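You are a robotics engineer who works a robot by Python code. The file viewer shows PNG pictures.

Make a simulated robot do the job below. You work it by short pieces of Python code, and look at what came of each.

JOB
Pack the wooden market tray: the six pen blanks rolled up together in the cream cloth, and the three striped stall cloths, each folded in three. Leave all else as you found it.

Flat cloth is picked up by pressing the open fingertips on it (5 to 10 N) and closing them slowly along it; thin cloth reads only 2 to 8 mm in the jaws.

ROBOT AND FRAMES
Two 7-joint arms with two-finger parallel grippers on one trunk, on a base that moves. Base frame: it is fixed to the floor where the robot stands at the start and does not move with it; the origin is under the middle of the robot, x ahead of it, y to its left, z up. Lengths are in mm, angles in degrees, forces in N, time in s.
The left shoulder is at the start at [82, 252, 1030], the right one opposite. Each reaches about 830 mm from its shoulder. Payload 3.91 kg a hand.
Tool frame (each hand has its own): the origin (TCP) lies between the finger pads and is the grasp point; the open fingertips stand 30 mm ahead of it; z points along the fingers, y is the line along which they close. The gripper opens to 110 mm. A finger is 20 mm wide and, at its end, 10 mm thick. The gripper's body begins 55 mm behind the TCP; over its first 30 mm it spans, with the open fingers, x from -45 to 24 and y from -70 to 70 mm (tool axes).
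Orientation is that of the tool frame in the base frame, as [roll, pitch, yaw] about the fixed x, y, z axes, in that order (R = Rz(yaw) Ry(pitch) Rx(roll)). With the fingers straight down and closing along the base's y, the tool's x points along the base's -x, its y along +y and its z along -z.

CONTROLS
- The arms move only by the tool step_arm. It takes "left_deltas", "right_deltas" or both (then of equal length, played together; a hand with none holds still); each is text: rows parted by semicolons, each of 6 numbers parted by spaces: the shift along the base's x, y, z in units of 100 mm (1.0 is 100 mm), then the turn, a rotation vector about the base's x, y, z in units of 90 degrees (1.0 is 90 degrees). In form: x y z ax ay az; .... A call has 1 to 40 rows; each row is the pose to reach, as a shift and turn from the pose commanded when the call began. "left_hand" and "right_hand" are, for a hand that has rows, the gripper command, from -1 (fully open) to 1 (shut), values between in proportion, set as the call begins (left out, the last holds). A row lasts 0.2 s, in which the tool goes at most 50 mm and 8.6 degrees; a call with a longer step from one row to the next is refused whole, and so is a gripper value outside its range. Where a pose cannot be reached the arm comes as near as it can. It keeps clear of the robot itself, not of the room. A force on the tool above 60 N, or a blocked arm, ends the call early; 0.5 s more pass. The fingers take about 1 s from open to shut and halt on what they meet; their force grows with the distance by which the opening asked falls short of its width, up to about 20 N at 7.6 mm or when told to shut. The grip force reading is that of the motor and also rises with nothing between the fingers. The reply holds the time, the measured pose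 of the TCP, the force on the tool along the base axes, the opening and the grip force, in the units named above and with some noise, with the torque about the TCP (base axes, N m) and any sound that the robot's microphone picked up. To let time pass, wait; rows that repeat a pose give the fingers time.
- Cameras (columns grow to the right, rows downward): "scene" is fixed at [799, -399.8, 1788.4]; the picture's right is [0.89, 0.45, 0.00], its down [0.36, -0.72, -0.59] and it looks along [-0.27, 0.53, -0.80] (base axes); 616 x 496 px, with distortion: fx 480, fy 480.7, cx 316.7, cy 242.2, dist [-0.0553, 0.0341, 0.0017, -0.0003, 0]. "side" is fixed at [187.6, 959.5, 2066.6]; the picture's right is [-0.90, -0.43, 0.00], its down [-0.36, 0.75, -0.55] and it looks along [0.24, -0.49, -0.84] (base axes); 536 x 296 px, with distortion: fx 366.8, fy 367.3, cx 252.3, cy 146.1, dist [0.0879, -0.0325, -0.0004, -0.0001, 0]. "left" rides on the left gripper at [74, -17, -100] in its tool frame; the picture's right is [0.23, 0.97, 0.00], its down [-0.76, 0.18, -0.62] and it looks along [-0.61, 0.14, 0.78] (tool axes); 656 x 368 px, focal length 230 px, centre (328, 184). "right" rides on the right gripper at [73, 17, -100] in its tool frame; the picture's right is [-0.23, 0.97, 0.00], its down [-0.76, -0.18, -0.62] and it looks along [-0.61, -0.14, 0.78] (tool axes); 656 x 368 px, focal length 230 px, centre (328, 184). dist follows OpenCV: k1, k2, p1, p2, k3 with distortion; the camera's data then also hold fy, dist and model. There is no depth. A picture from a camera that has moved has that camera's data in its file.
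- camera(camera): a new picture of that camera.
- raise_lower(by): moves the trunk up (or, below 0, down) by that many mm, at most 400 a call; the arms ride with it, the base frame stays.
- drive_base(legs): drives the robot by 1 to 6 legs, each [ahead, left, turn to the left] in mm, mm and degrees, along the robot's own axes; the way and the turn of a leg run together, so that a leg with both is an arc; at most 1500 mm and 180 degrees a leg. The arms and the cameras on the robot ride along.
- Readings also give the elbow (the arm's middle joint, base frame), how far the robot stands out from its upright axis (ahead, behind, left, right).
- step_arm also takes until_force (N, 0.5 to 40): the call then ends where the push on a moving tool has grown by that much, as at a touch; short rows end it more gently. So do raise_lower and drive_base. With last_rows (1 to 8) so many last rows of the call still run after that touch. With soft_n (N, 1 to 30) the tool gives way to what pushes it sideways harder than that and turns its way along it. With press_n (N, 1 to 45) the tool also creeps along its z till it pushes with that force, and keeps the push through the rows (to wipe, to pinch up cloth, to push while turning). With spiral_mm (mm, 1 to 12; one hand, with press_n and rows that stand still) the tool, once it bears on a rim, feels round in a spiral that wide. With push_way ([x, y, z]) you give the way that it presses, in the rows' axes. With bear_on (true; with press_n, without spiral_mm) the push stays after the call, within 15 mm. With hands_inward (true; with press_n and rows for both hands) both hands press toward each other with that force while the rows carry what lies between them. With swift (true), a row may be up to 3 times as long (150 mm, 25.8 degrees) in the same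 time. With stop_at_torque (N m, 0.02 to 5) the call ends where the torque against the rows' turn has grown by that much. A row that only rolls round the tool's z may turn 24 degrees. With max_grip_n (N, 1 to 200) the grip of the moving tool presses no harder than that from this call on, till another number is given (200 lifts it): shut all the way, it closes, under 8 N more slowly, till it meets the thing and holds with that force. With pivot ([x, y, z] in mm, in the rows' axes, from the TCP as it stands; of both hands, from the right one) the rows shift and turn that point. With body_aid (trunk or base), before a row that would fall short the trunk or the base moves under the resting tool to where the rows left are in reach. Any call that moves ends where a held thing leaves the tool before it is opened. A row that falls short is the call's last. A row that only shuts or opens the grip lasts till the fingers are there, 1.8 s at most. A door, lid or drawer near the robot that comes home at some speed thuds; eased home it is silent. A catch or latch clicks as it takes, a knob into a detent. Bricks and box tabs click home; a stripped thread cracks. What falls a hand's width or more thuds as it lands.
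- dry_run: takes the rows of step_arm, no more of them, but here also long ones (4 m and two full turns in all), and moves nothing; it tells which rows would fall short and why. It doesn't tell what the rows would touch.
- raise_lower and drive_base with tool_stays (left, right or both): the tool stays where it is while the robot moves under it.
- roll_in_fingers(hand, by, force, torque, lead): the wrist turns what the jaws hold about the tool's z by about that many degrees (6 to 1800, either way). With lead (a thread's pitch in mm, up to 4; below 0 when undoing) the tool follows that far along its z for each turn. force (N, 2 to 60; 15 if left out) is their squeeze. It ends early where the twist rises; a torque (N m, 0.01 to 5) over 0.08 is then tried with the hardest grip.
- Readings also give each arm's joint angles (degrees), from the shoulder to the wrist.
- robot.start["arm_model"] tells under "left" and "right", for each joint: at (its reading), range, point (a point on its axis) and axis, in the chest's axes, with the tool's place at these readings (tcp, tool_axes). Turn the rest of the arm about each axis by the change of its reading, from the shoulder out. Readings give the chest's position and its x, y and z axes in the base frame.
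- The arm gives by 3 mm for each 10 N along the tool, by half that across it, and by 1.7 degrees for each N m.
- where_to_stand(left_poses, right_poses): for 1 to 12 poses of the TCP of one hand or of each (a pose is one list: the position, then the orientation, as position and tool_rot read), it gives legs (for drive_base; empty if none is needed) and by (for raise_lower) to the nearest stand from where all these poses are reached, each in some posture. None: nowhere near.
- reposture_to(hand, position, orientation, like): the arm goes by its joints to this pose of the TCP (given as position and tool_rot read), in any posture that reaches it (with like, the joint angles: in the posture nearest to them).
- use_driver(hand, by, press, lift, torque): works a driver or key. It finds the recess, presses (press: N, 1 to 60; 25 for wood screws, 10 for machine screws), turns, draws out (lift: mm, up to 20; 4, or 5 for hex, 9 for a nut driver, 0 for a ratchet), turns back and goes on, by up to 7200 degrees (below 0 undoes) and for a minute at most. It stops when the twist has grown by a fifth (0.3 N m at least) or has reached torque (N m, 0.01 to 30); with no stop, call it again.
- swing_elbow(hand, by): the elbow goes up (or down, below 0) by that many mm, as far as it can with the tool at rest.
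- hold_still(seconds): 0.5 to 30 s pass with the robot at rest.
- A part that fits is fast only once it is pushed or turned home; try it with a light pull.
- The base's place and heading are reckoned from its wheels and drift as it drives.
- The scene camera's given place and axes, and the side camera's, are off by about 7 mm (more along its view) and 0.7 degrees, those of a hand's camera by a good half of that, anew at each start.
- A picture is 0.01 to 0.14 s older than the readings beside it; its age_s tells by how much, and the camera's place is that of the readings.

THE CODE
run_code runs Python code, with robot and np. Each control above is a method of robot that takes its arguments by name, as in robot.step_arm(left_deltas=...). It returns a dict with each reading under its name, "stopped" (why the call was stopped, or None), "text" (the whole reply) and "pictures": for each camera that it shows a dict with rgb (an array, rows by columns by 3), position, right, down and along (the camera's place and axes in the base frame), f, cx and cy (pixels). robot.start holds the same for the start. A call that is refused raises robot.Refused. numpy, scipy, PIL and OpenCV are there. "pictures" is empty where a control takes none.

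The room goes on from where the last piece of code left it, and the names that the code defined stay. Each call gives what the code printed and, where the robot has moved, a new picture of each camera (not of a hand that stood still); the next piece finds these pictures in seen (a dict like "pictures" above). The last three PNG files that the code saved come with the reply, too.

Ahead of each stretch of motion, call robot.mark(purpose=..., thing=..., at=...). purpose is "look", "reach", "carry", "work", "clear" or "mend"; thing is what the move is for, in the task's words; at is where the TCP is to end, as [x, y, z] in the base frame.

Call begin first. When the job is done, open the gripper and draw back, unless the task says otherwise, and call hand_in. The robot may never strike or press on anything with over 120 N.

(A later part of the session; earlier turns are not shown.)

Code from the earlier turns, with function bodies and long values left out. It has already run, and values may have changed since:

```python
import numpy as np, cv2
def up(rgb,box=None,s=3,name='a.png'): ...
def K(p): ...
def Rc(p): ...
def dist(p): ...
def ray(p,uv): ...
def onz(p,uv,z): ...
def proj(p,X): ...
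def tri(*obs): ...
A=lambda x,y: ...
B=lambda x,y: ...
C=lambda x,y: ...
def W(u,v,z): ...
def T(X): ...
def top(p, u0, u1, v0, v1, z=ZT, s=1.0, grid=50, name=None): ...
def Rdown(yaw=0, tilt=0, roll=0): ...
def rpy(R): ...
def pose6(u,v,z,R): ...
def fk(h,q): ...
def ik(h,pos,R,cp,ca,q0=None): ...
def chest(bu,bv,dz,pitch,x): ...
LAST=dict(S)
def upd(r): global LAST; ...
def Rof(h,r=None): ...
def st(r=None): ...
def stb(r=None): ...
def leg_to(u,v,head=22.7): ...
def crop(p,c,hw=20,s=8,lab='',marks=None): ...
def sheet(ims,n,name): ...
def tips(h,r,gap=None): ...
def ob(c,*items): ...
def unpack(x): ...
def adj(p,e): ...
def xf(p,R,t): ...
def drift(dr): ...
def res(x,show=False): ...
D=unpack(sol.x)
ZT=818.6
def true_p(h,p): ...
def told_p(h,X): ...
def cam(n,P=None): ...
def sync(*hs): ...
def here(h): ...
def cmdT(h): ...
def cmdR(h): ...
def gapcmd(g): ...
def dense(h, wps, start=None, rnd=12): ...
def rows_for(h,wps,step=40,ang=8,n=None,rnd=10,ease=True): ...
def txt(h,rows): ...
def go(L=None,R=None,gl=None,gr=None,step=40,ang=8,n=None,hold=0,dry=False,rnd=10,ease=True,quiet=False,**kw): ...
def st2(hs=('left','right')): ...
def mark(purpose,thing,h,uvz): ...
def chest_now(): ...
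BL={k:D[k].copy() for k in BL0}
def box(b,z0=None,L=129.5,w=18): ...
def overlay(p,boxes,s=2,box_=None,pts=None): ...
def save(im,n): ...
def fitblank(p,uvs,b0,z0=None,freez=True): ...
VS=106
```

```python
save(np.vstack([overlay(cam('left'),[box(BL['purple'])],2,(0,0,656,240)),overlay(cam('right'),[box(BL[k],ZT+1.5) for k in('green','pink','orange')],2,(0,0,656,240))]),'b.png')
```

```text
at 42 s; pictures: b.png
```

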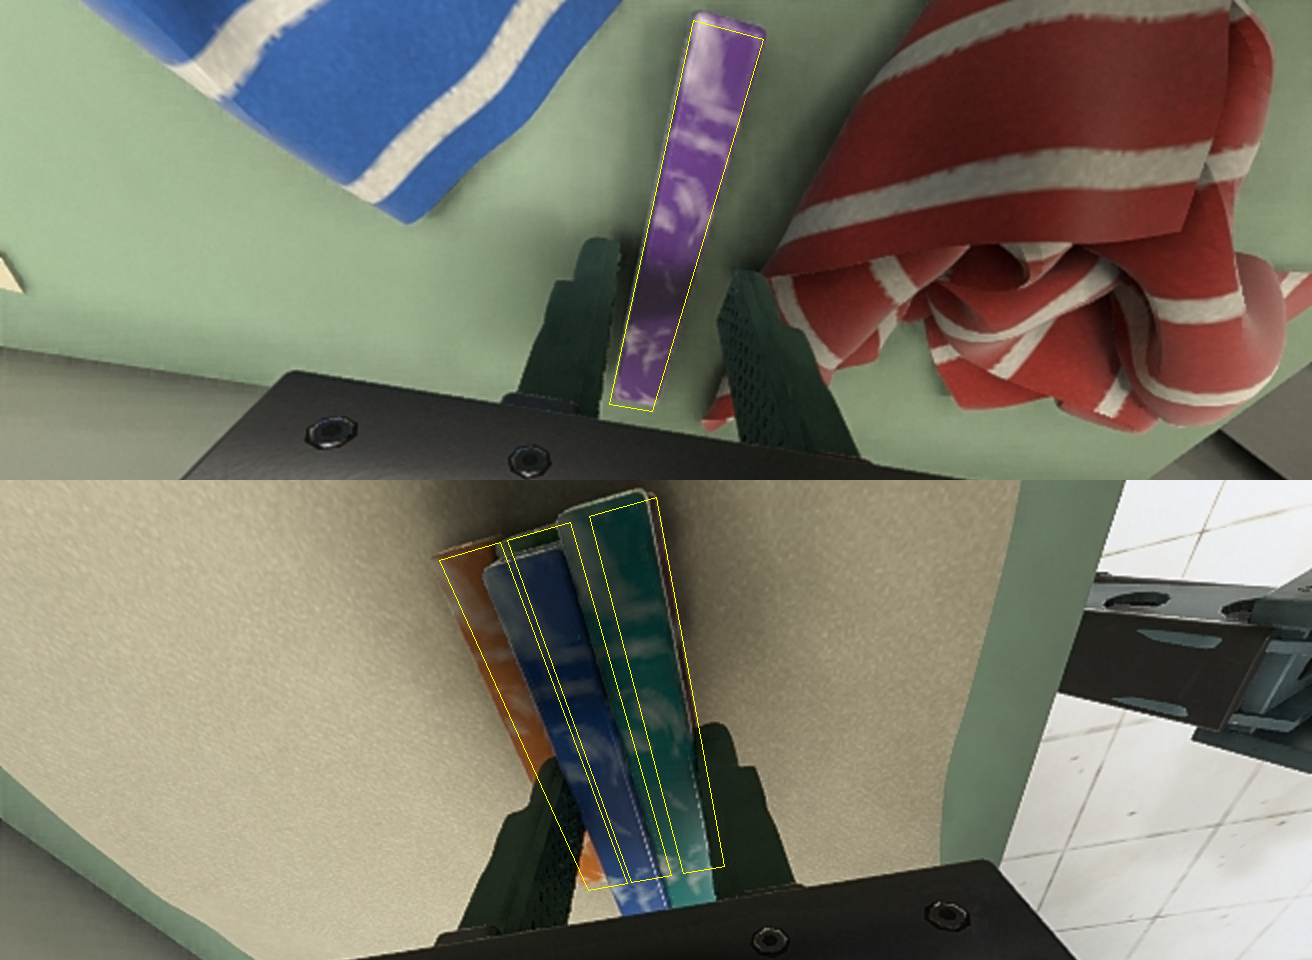

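```python
mark('carry','teal and blue pen blanks','right',(614.5,VS,873))
go(L=[((792.8,467.8,ZT+40),None)],R=[((614.5,VS,876),None)],step=10)
go(R=[((614.5,VS,870),None)],step=2,ease=False,until_force=2.5)
mark('clear','teal and blue pen blanks','right',(614.5,VS,873))
go(L=[],R=[],gl=0,gr=50)
```

```text
t 44.1 stopped None ["left joints allow a turn about the tool's z of: [200.0, -150.0]", "right joints allow a turn about the tool's z of: [190.0, -180.0]"]
  left [793.2 468.5 859. ] F [-0.   0.2  0.5] gap 34.2 gf 0.1 q [ 69  46 -62  79  66 -85  28]
  right [614.9 105.3 875.6] F [-0.2 -0.1 -1. ] gap 37.0 gf 19.6 q [ 70  17 -82 108  57 -96  -3]
t 45.7 stopped stopped in row 3 (right hand): the force on the tool changed by as much as was asked; the commanded pose now lies on the row's line, as far along as the tool got ["right joints allow a turn about the tool's z of: [190.0, -180.0]", "stopped in row 3 (right hand): the force on the tool changed by as much as was asked; the commanded pose now lies on the row's line, as far along as the tool got"]
  right [614.5 105.1 871.8] F [-0.4 -0.3  0.8] gap 37.0 gf 19.8 q [ 70  17 -83 107  57 -96  -4]
t 46.5 stopped None ["left joints allow a turn about the tool's z of: [200.0, -150.0]", "right joints allow a turn about the tool's z of: [190.0, -180.0]"]
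  left [793.1 468.4 858.9] F [0.3 0.3 0.2] gap 18.3 gf 19.8 q [ 69  46 -62  79  66 -85  28]
  right [614.7 105.3 870.5] F [-0.1 -0.1  0.1] gap 50.0 gf 0.0 q [ 70  16 -83 107  57 -96  -4]
at 47 s; pictures: scene, right, left, side
```

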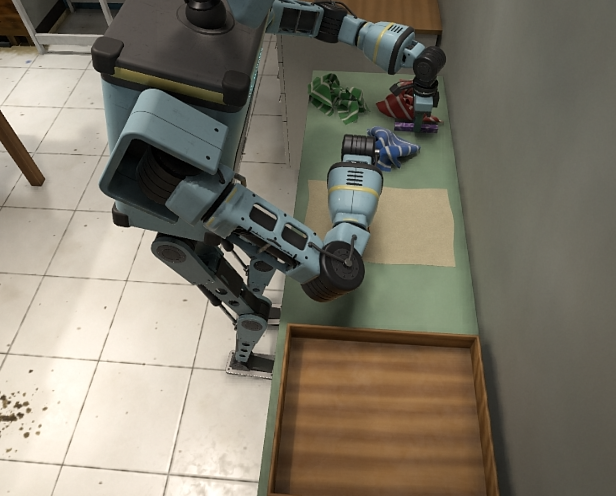

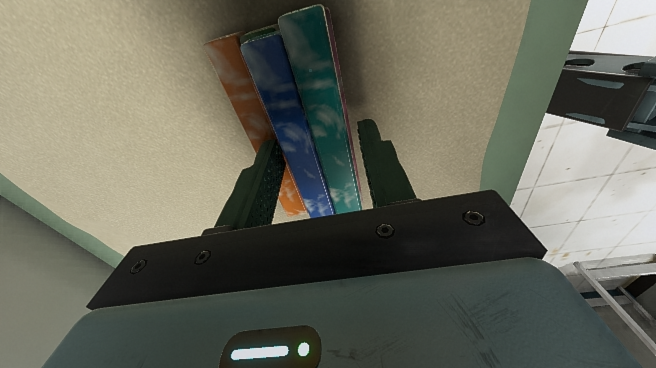

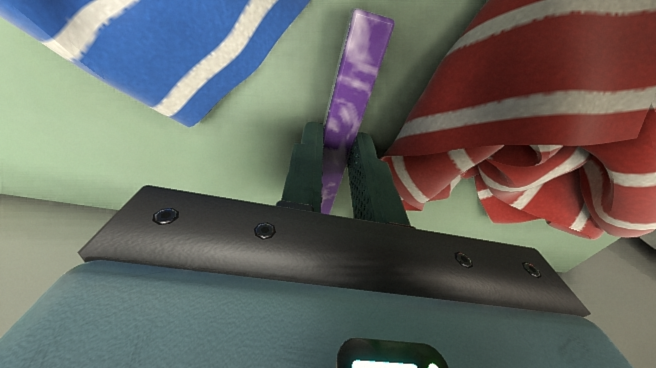

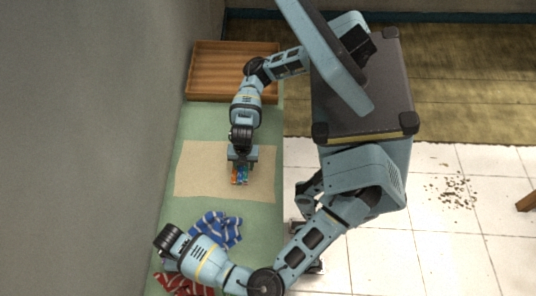

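```python
mark('carry','purple pen blank','left',(644.5,VS,890))
go(L=[((793,468,940),None),((760,430,968),Rdown(-8)),((680,250,968),Rdown(-65)),((644.5,VS+15,930),Rdown(-90)),((644.5,VS,920),None),((644.5,VS,903),None)],
   R=[((614.5,VS,915),None),((570,20,925),Rdown(60)),((515,-45,895),Rdown(0))])
```

```text
t 50.2 stopped None ["left joints allow a turn about the tool's z of: [170.0, -190.0]", "right joints allow a turn about the tool's z of: [100.0, -290.0]"]
  left [644.8 107.  902.9] F [ 0.1  0.1 -0.3] gap 18.1 gf 20.8 q [ 76  12 -81 101  63 -98  -6]
  right [514.8 -44.1 894.3] F [-0.1  0.1 -0.1] gap 50.0 gf 0.0 q [  56   45  -74  141   51 -102   87]
at 50 s; pictures: scene, right, left, side
```

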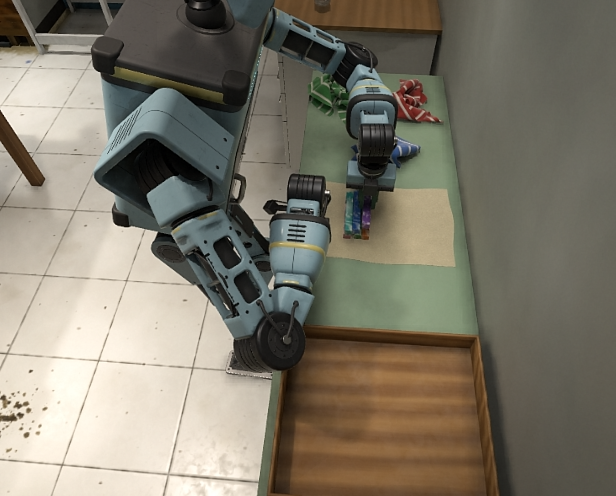

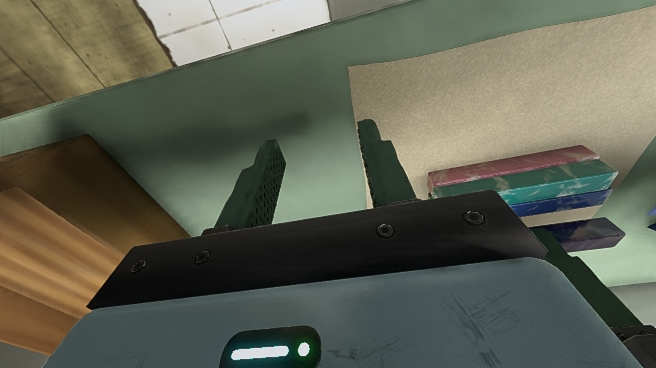

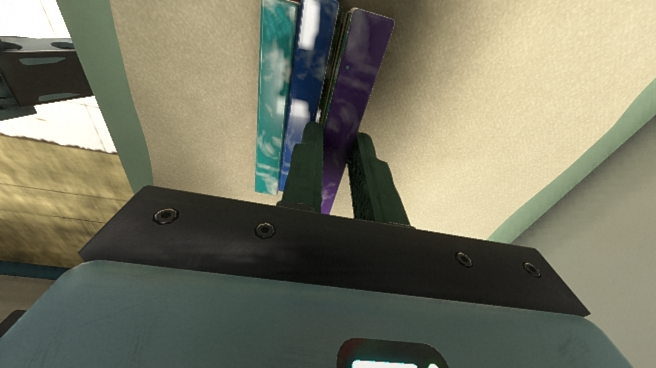

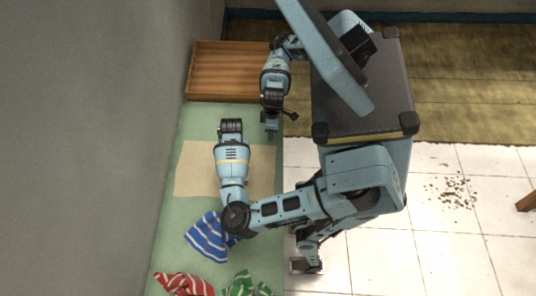

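```python
BL['teal']=np.array([605,VS,90.]);BL['blue']=np.array([624,VS,90.])
save(np.vstack([overlay(cam('left'),[box(BL[k],ZT+20,w=19) for k in('teal','blue')],2,(0,0,656,240)),overlay(cam('right'),[],2,(0,0,656,240),pts=[W(*D['crNR'],ZT+1)])]),'b.png')
```

```text
at 50 s; pictures: b.png
```

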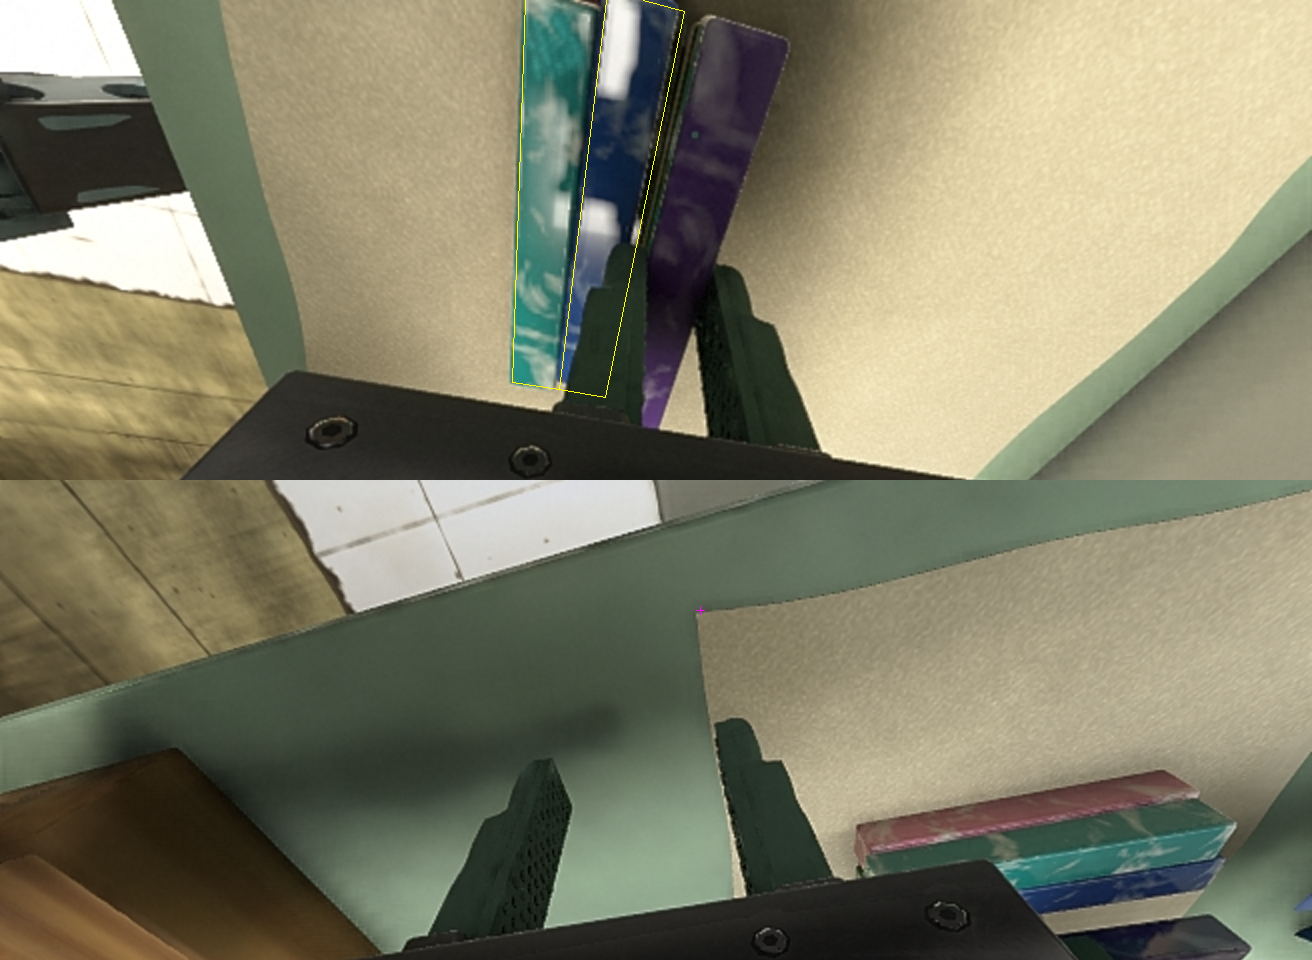

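```python
mark('carry','purple pen blank','left',(644,VS,889.3))
go(L=[((644,VS,889.3),None)],step=8)
mark('clear','purple pen blank','left',(644,VS,889.3))
go(L=[],gl=28)
def flap(v,tilt):
    return [((499,v,870),Rdown(0)),((499,v,850),None),((515,v,895),Rdown(0,-tilt*.2)),((560,v,935),Rdown(0,-tilt*.5)),((615,v,925),Rdown(0,-tilt*.8)),((655,v,880),Rdown(0,-tilt))]
for tl in(20,35,50):
    go(L=[((600,160,930),Rdown(-60))]+flap(192,tl),R=flap(29,tl),dry=True,step=50)
```

```text
t 50.9 stopped None ["left joints allow a turn about the tool's z of: [170.0, -190.0]"]
  left [644.8 106.5 889.2] F [ 0.2  0.  -0.4] gap 18.1 gf 19.4 q [ 75  12 -82 100  62 -96  -6]
t 51.4 stopped None ["left joints allow a turn about the tool's z of: [170.0, -190.0]"]
  left [644.2 106.6 889.1] F [0.4 0.3 0.3] gap 28.1 gf 0.1 q [ 75  12 -82 100  62 -96  -6]
dry 18 every row is in reach
dry 18 every row is in reach
dry 19 every row is in reach
at 51 s; pictures: scene, left, side
```

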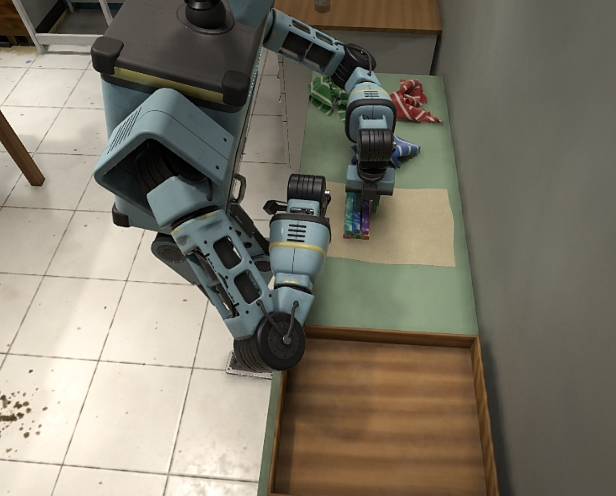

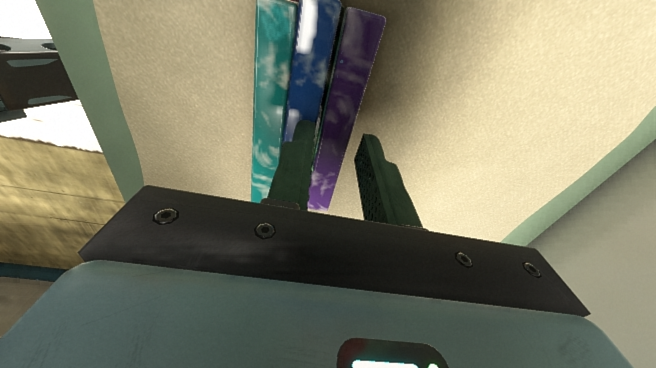

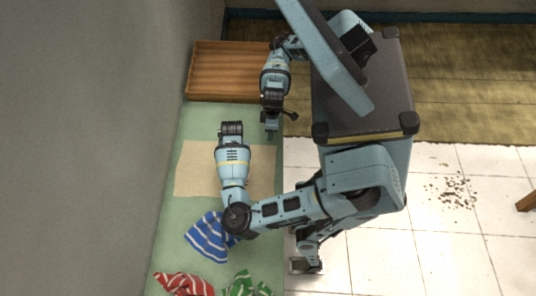

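```python
mark('reach','cream cloth','left',(499,208,849))
go(L=[((644,VS,915),None),((570,190,915),Rdown(-40)),((501,208,880),Rdown(0)),((499,208,853),None)],R=[((502,12,875),Rdown(0)),((499,12,853),None)],gl=36,gr=36)
go(L=[],R=[],n=3,press_n=6)
print(LAST['text'])
```

```text
t 54.7 stopped None ["left joints allow a turn about the tool's z of: [310.0, -90.0]", "right joints allow a turn about the tool's z of: [100.0, -310.0]"]
  left [498.8 208.5 852.8] F [ 0.3 -0.   0.1] gap 36.1 gf 0.2 q [ 60  31 -87 132  47 -99  96]
  right [499.2  12.3 852.5] F [-0.1 -0.5  1.5] gap 35.9 gf 0.0 q [  53   34  -82  134   43 -102   91]
t 55.5 stopped None ["left joints allow a turn about the tool's z of: [310.0, -100.0]", "right joints allow a turn about the tool's z of: [100.0, -310.0]"]
  left [498.5 208.5 849.7] F [-1.1  0.2  7.7] gap 36.1 gf 0.1 q [ 59  31 -87 132  46 -99  96]
  right [499.1  12.4 852.3] F [ 0.3 -0.7  6.1] gap 35.9 gf 0.4 q [  53   34  -82  133   43 -102   91]
time_s: 55.5
left_position: [376.1, 381.0, 851.1]
left_tool_rot: [-179.7, 0.0, -157.6]
left_wrist_force: [-1.1, -0.2, 7.7]
left_mean force: [0.31, 0.13, 1.99]
left_wrist_torque: [0.11, 0.12, 0.04]
left_finger_gap: 36.1
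left_grasp_force: 0.1
left_joint angles: [59.4, 31.4, -87.1, 132.0, 46.3, -98.8, 95.6]
left_elbow: [267.1, 669.0, 1013.2]
right_position: [449.7, 197.2, 847.4]
right_tool_rot: [-179.9, 0.2, -157.0]
right_wrist_force: [0.5, -0.5, 6.1]
right_mean force: [0.23, -0.67, 4.51]
right_wrist_torque: [-0.09, -0.07, 0.01]
right_finger_gap: 35.9
right_grasp_force: 0.4
right_joint angles: [53.0, 33.6, -81.8, 133.4, 42.9, -101.7, 90.9]
right_elbow: [555.1, -90.0, 996.9]
left joints allow a turn about the tool's z of: [310.0, -100.0]
right joints allow a turn about the tool's z of: [100.0, -310.0]
trunk travel left (down, up): [-480.0, 34.0]
robot x, y, heading: [196.6, 210.8, 22.5]
stands out: [320.0, 280.0, 460.0, 480.0]
chest position: [209.4, 212.0, 1231.7]
chest axes: [[0.8909, 0.371, -0.262], [-0.3844, 0.9232, 0.0001], [0.2419, 0.1007, 0.9651]]
at 56 s; pictures: scene, right, left, side
```

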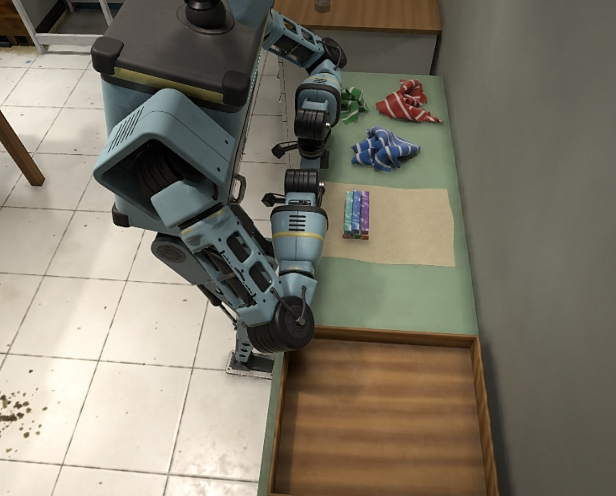

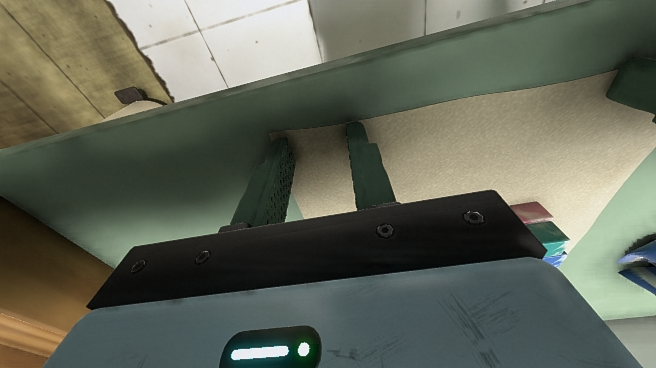

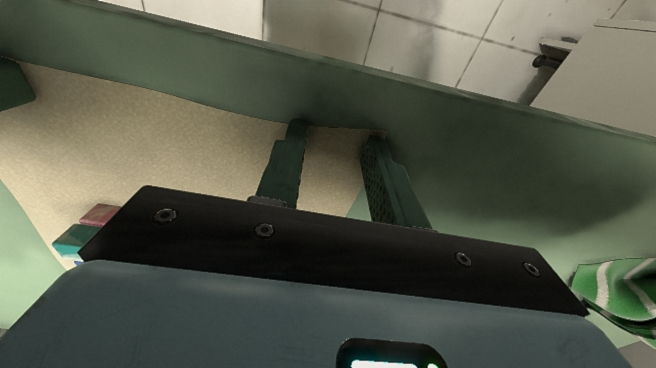

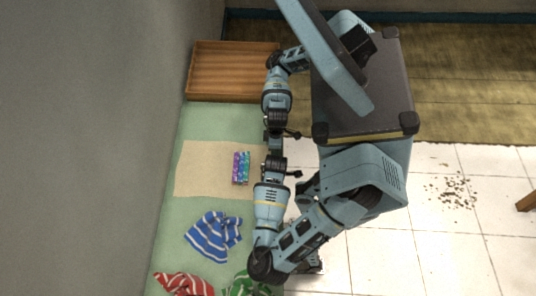

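```python
mark('reach','cream cloth','left',(499,193,849))
a=cmdT('left');b=cmdT('right')
go(L=[(a+[0,-15,0],None)],R=[(b+[0,15,0],None)],n=4,hold=2,ease=False,gl=0,gr=0,press_n=6,max_grip_n=20)
```

```text
t 57.0 stopped None ["left joints allow a turn about the tool's z of: [310.0, -90.0]", "right joints allow a turn about the tool's z of: [100.0, -310.0]"]
  left [498.9 193.9 849.6] F [0.4 0.7 2.6] gap 7.8 gf 13.4 q [  59   28  -87  130   46 -100   97]
  right [499.1  27.4 851.9] F [ 0.3 -0.7  6.2] gap 1.9 gf 15.2 q [  53   31  -82  132   43 -103   92]
at 57 s; pictures: scene, right, left, side
```

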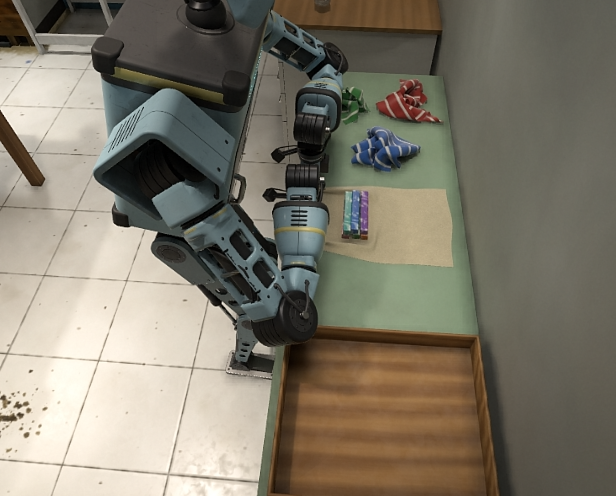

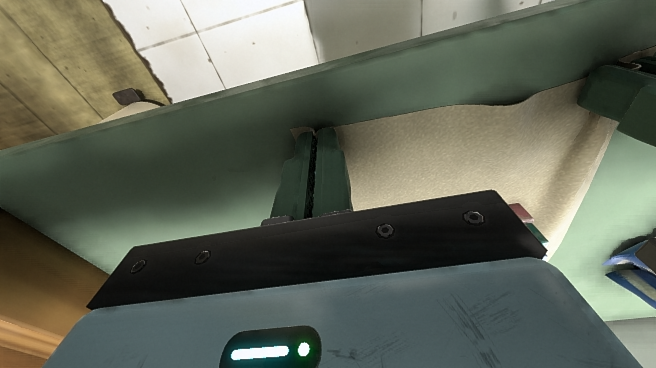

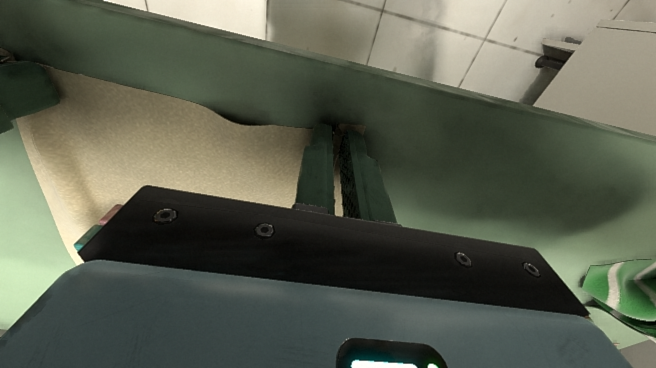

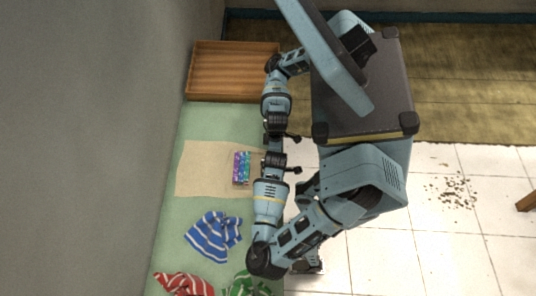

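```python
def tip(u,v,z,R): return (T(W(u,v,z)-R[:,2]*30),R)
mark('work','cream cloth','left',(555,194,920))
arc=lambda v:[tip(504,v,842,Rdown(0,-3)),tip(522,v,870,Rdown(0,-10)),tip(552,v,892,Rdown(0,-20))]
go(L=arc(195),R=arc(26),step=20)
```

```text
t 58.8 stopped None ["left joints allow a turn about the tool's z of: [260.0, -80.0]", "right joints allow a turn about the tool's z of: [90.0, -250.0]"]
  left [562.2 194.7 918.6] F [ 0.2  0.2 -0.1] gap 7.8 gf 13.1 q [  73   28  -78  116   83 -100   86]
  right [562.   26.3 919.2] F [0. 0. 0.] gap 1.9 gf 15.3 q [  71   30  -77  117   82 -101   85]
at 59 s; pictures: scene, right, left, side
```

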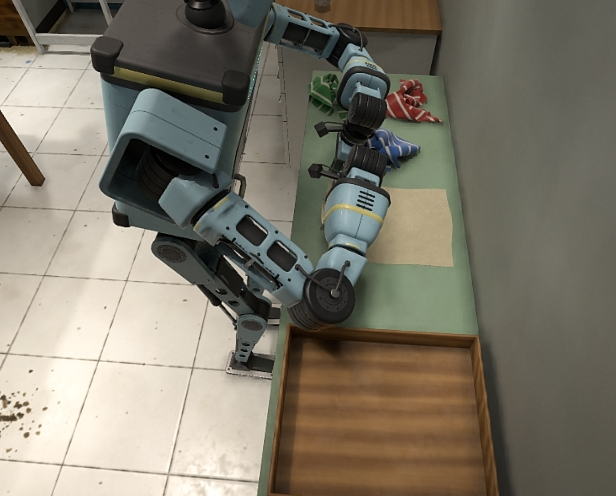

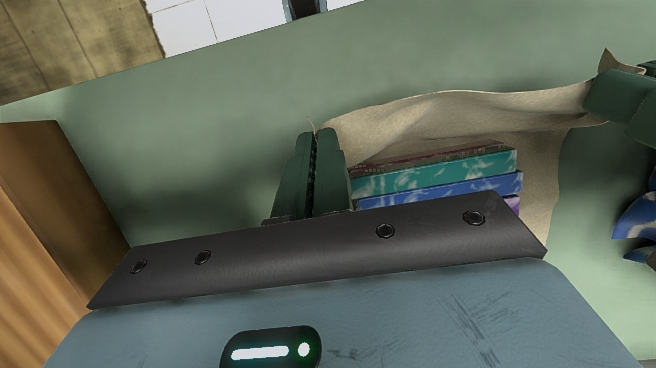

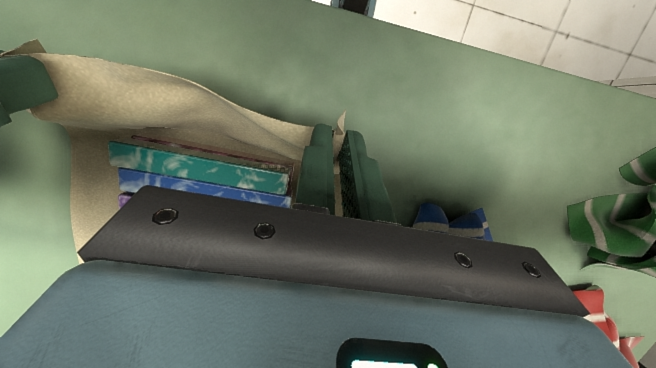

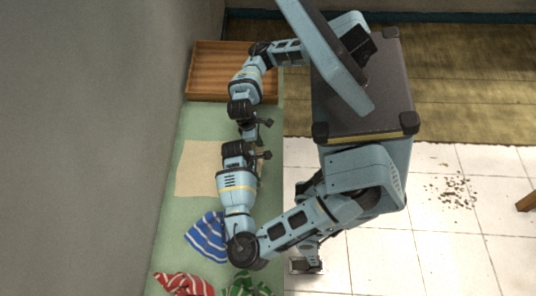

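```python
mark('work','cream cloth','left',(678,197,882))
arc=lambda v:[tip(590,v,898,Rdown(0,-32)),tip(625,v,888,Rdown(0,-44)),tip(655,v,863,Rdown(0,-55))]
r=go(L=arc(197),R=arc(24),step=20,dry=True)
if 'every row' in r['text']: go(L=arc(197),R=arc(24),step=20,ang=6)
```

```text
dry 8 every row is in reach
t 60.9 stopped None ["left joints allow a turn about the tool's z of: [210.0, -130.0]", "right joints allow a turn about the tool's z of: [130.0, -210.0]"]
  left [679.9 196.7 878.9] F [ 0.2  0.1 -0.2] gap 7.8 gf 13.7 q [  82    6  -92   47  113 -112   45]
  right [679.3  24.  879.2] F [0.9 0.8 0.2] gap 1.9 gf 15.2 q [  82    8  -94   50  115 -111   44]
at 61 s; pictures: scene, right, left, side
```

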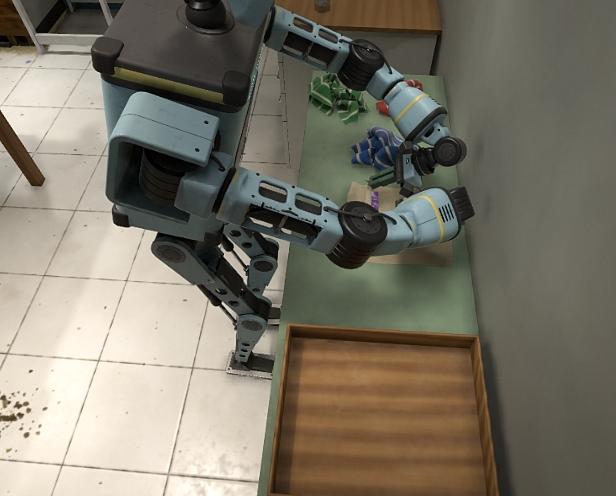

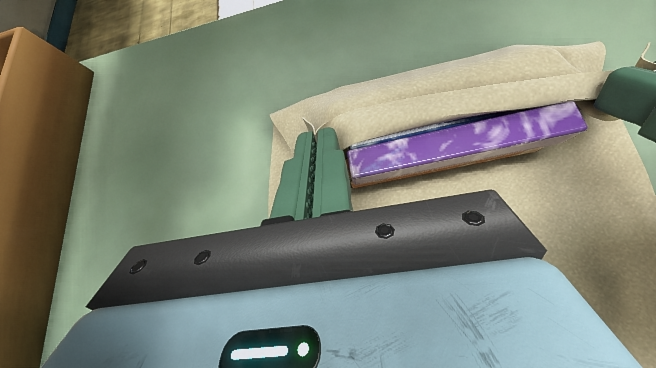

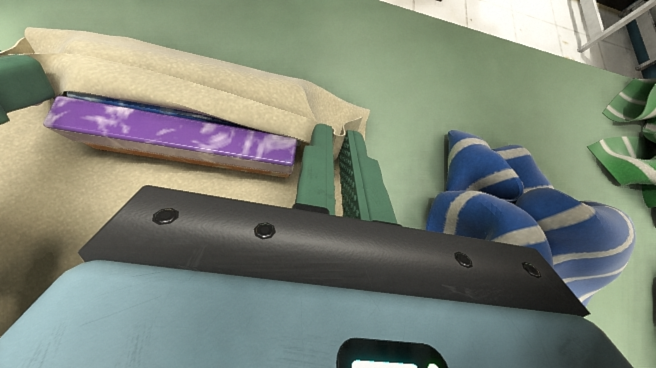

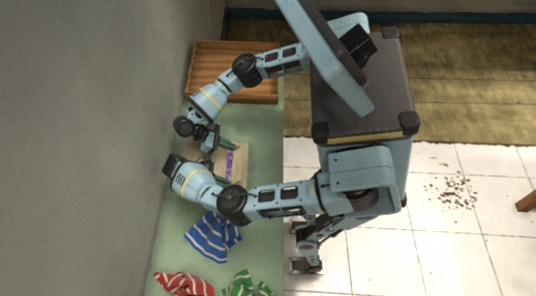

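```python
BL['purple']=np.array([644,VS,90.])
bx=[box(BL[k],ZT+20,w=19) for k in('purple',)]+[box(BL['orange'],ZT+1,w=19)]
save(overlay(cam('left'),bx,4,(0,0,400,230)),'a.png');save(overlay(cam('right'),bx,4,(256,0,656,230)),'b.png')
save(np.hstack([top(cam('side'),520,900,-60,300,z=857,s=2,grid=20),top(cam('scene'),520,900,-60,300,z=857,s=2,grid=20)]),'c.png')
```

```text
at 61 s; pictures: a.png, b.png, c.png
```

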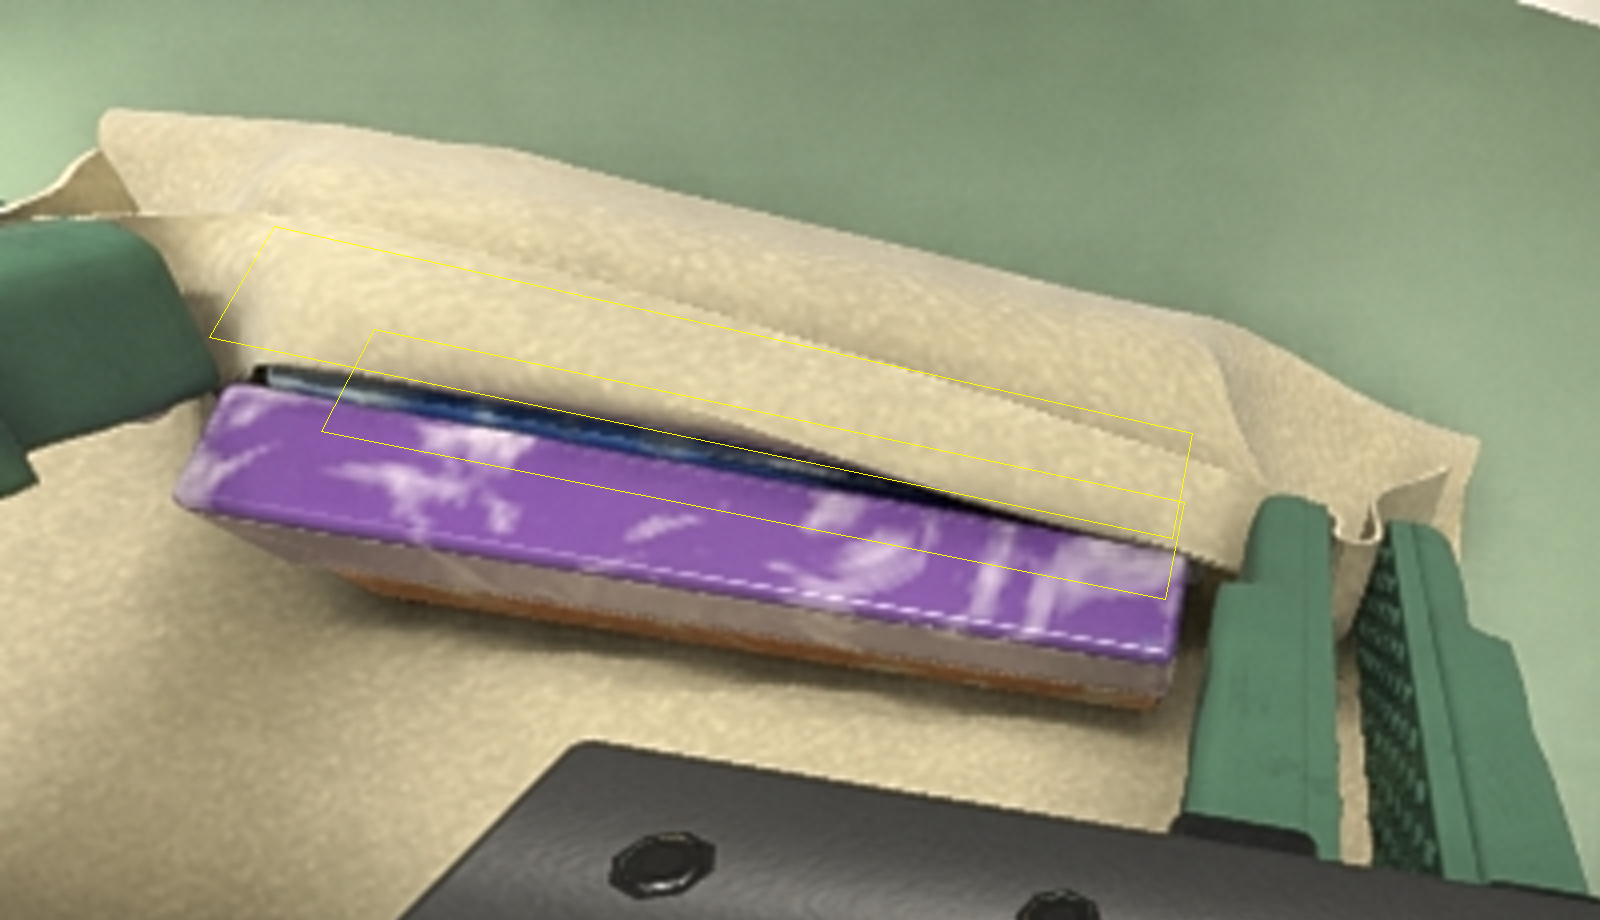

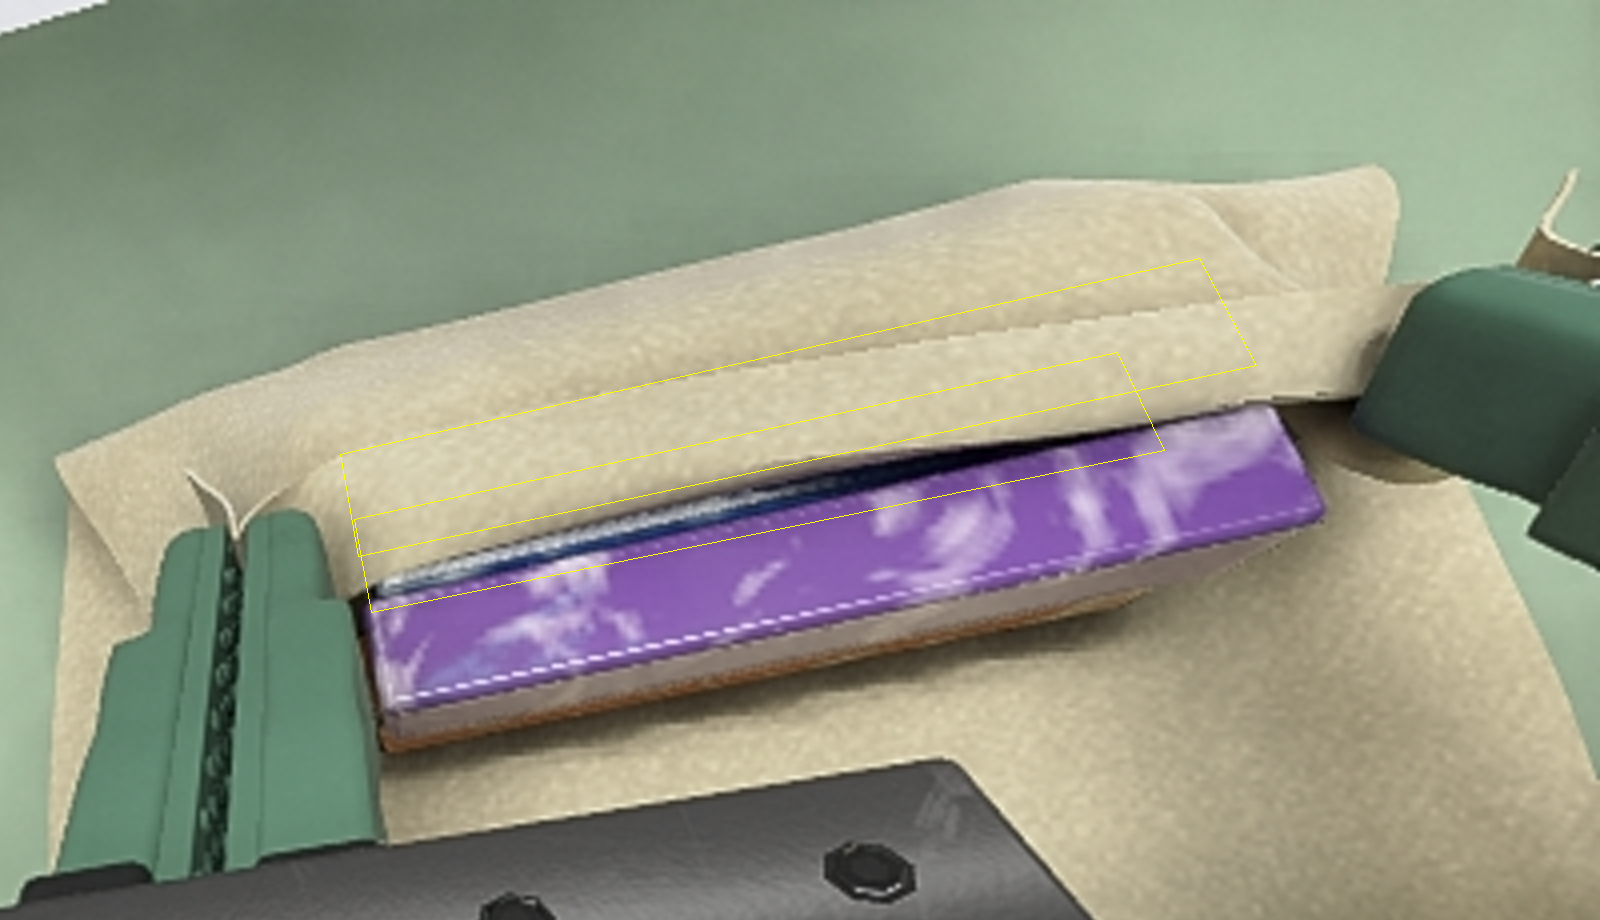

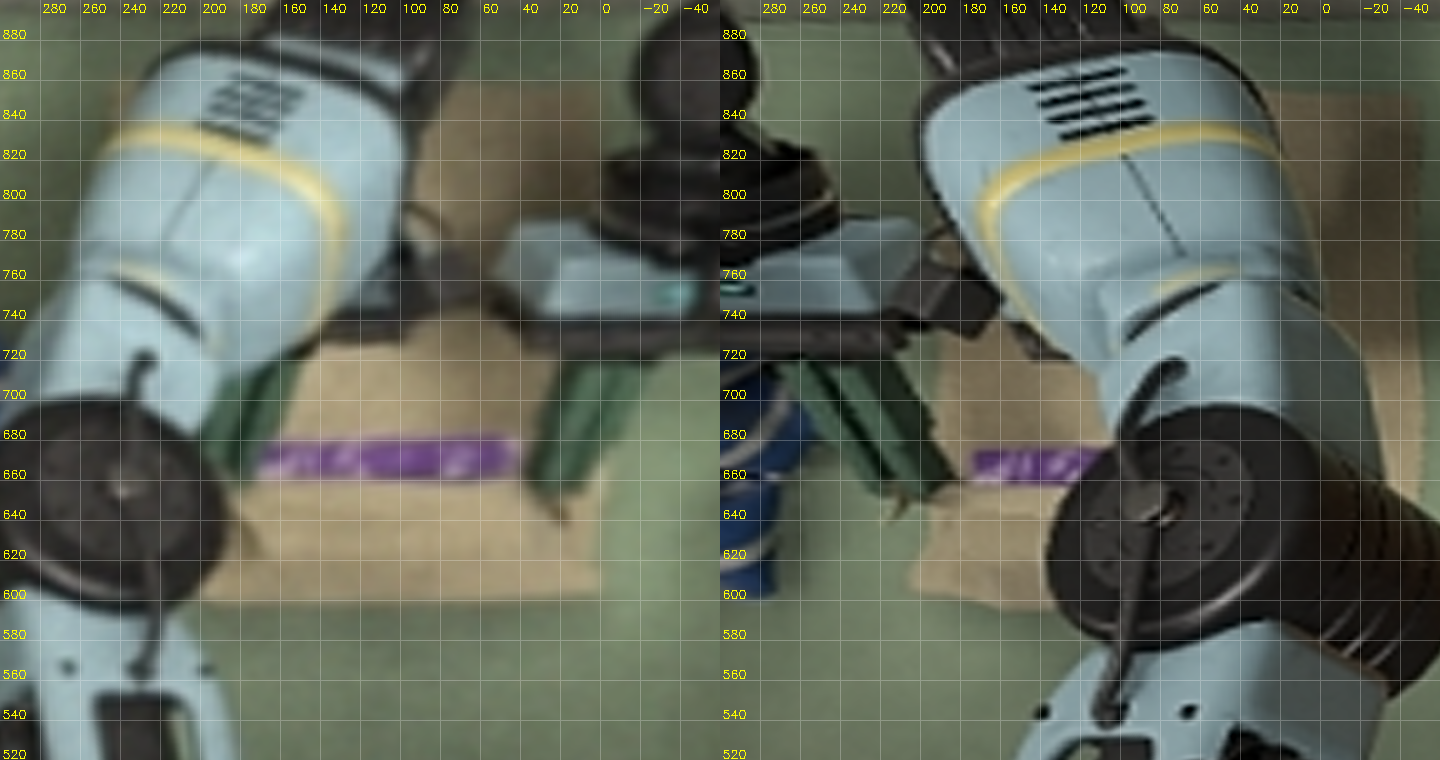

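```python
mark('clear','cream cloth','left',(700,225,930))
go(L=[tip(658,205,864,Rdown(0,-53))],R=[tip(658,16,864,Rdown(0,-53))],gl=20,gr=16,n=2,hold=1)
go(L=[tip(680,210,875,Rdown(0,-42)),tip(720,212,890,Rdown(0,-15))],R=[tip(680,10,875,Rdown(0,-42)),tip(720,5,890,Rdown(0,-15))])
```

```text
t 62.9 stopped None ["left joints allow a turn about the tool's z of: [220.0, -130.0]", "right joints allow a turn about the tool's z of: [130.0, -210.0]"]
  left [682.4 205.  880.5] F [ 0.5  0.6 -0.2] gap 19.7 gf 0.0 q [  85    9  -96   51  116 -109   45]
  right [682.   16.3 880.6] F [ 1.   0.5 -0.3] gap 16.0 gf 0.0 q [  83   11  -94   53  114 -109   45]
t 64.8 stopped None ["left joints allow a turn about the tool's z of: [230.0, -110.0]", "right joints allow a turn about the tool's z of: [110.0, -230.0]"]
  left [728.4 212.  917.5] F [ 0.3  0.4 -0.1] gap 19.7 gf 0.0 q [ 95  22 -96  83  95 -86  61]
  right [727.6   5.6 917.4] F [0.2 0.  0. ] gap 16.0 gf 0.1 q [ 93  25 -95  85  93 -87  60]
at 65 s; pictures: scene, right, left, side
```

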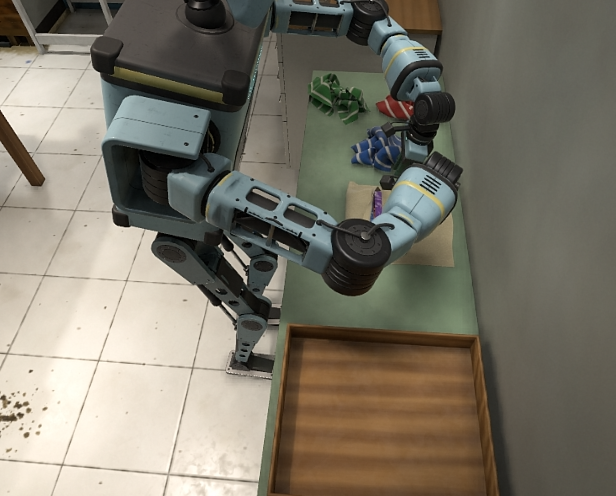

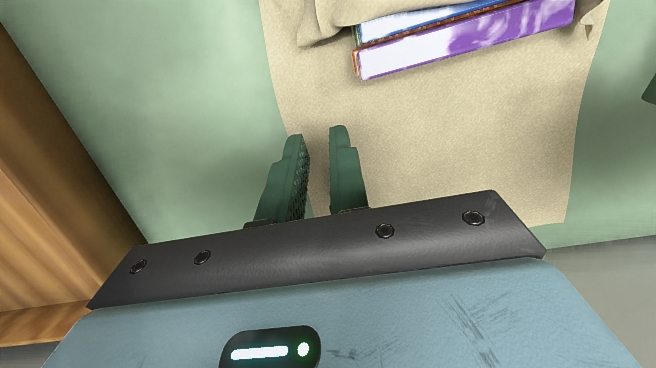

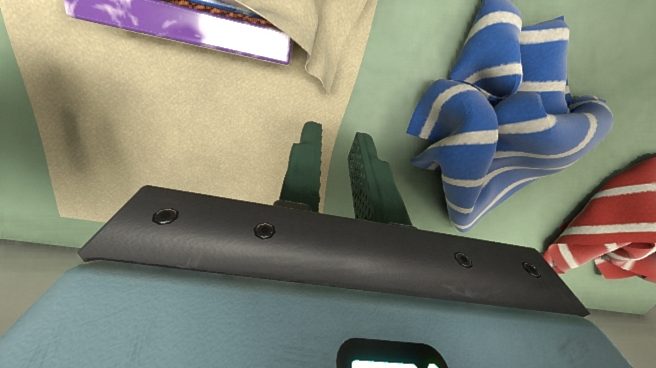

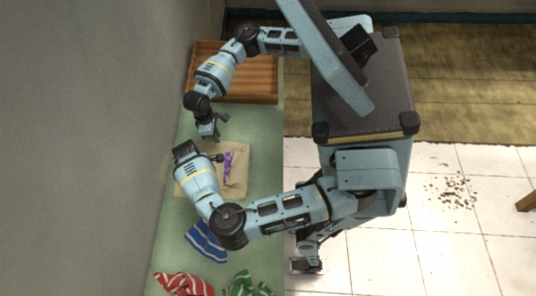

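```python
save(np.hstack([top(cam('side'),560,760,-50,270,z=857,s=2.5,grid=20),top(cam('scene'),560,760,-50,270,z=857,s=2.5,grid=20)]),'a.png')
save(np.hstack([top(cam('left'),560,760,-50,270,z=857,s=2.5,grid=20),top(cam('right'),560,760,-50,270,z=857,s=2.5,grid=20)]),'b.png')
up(seen['side']['rgb'],(195,130,265,210),12,'c.png')
```

```text
at 65 s; pictures: a.png, b.png, c.png
```

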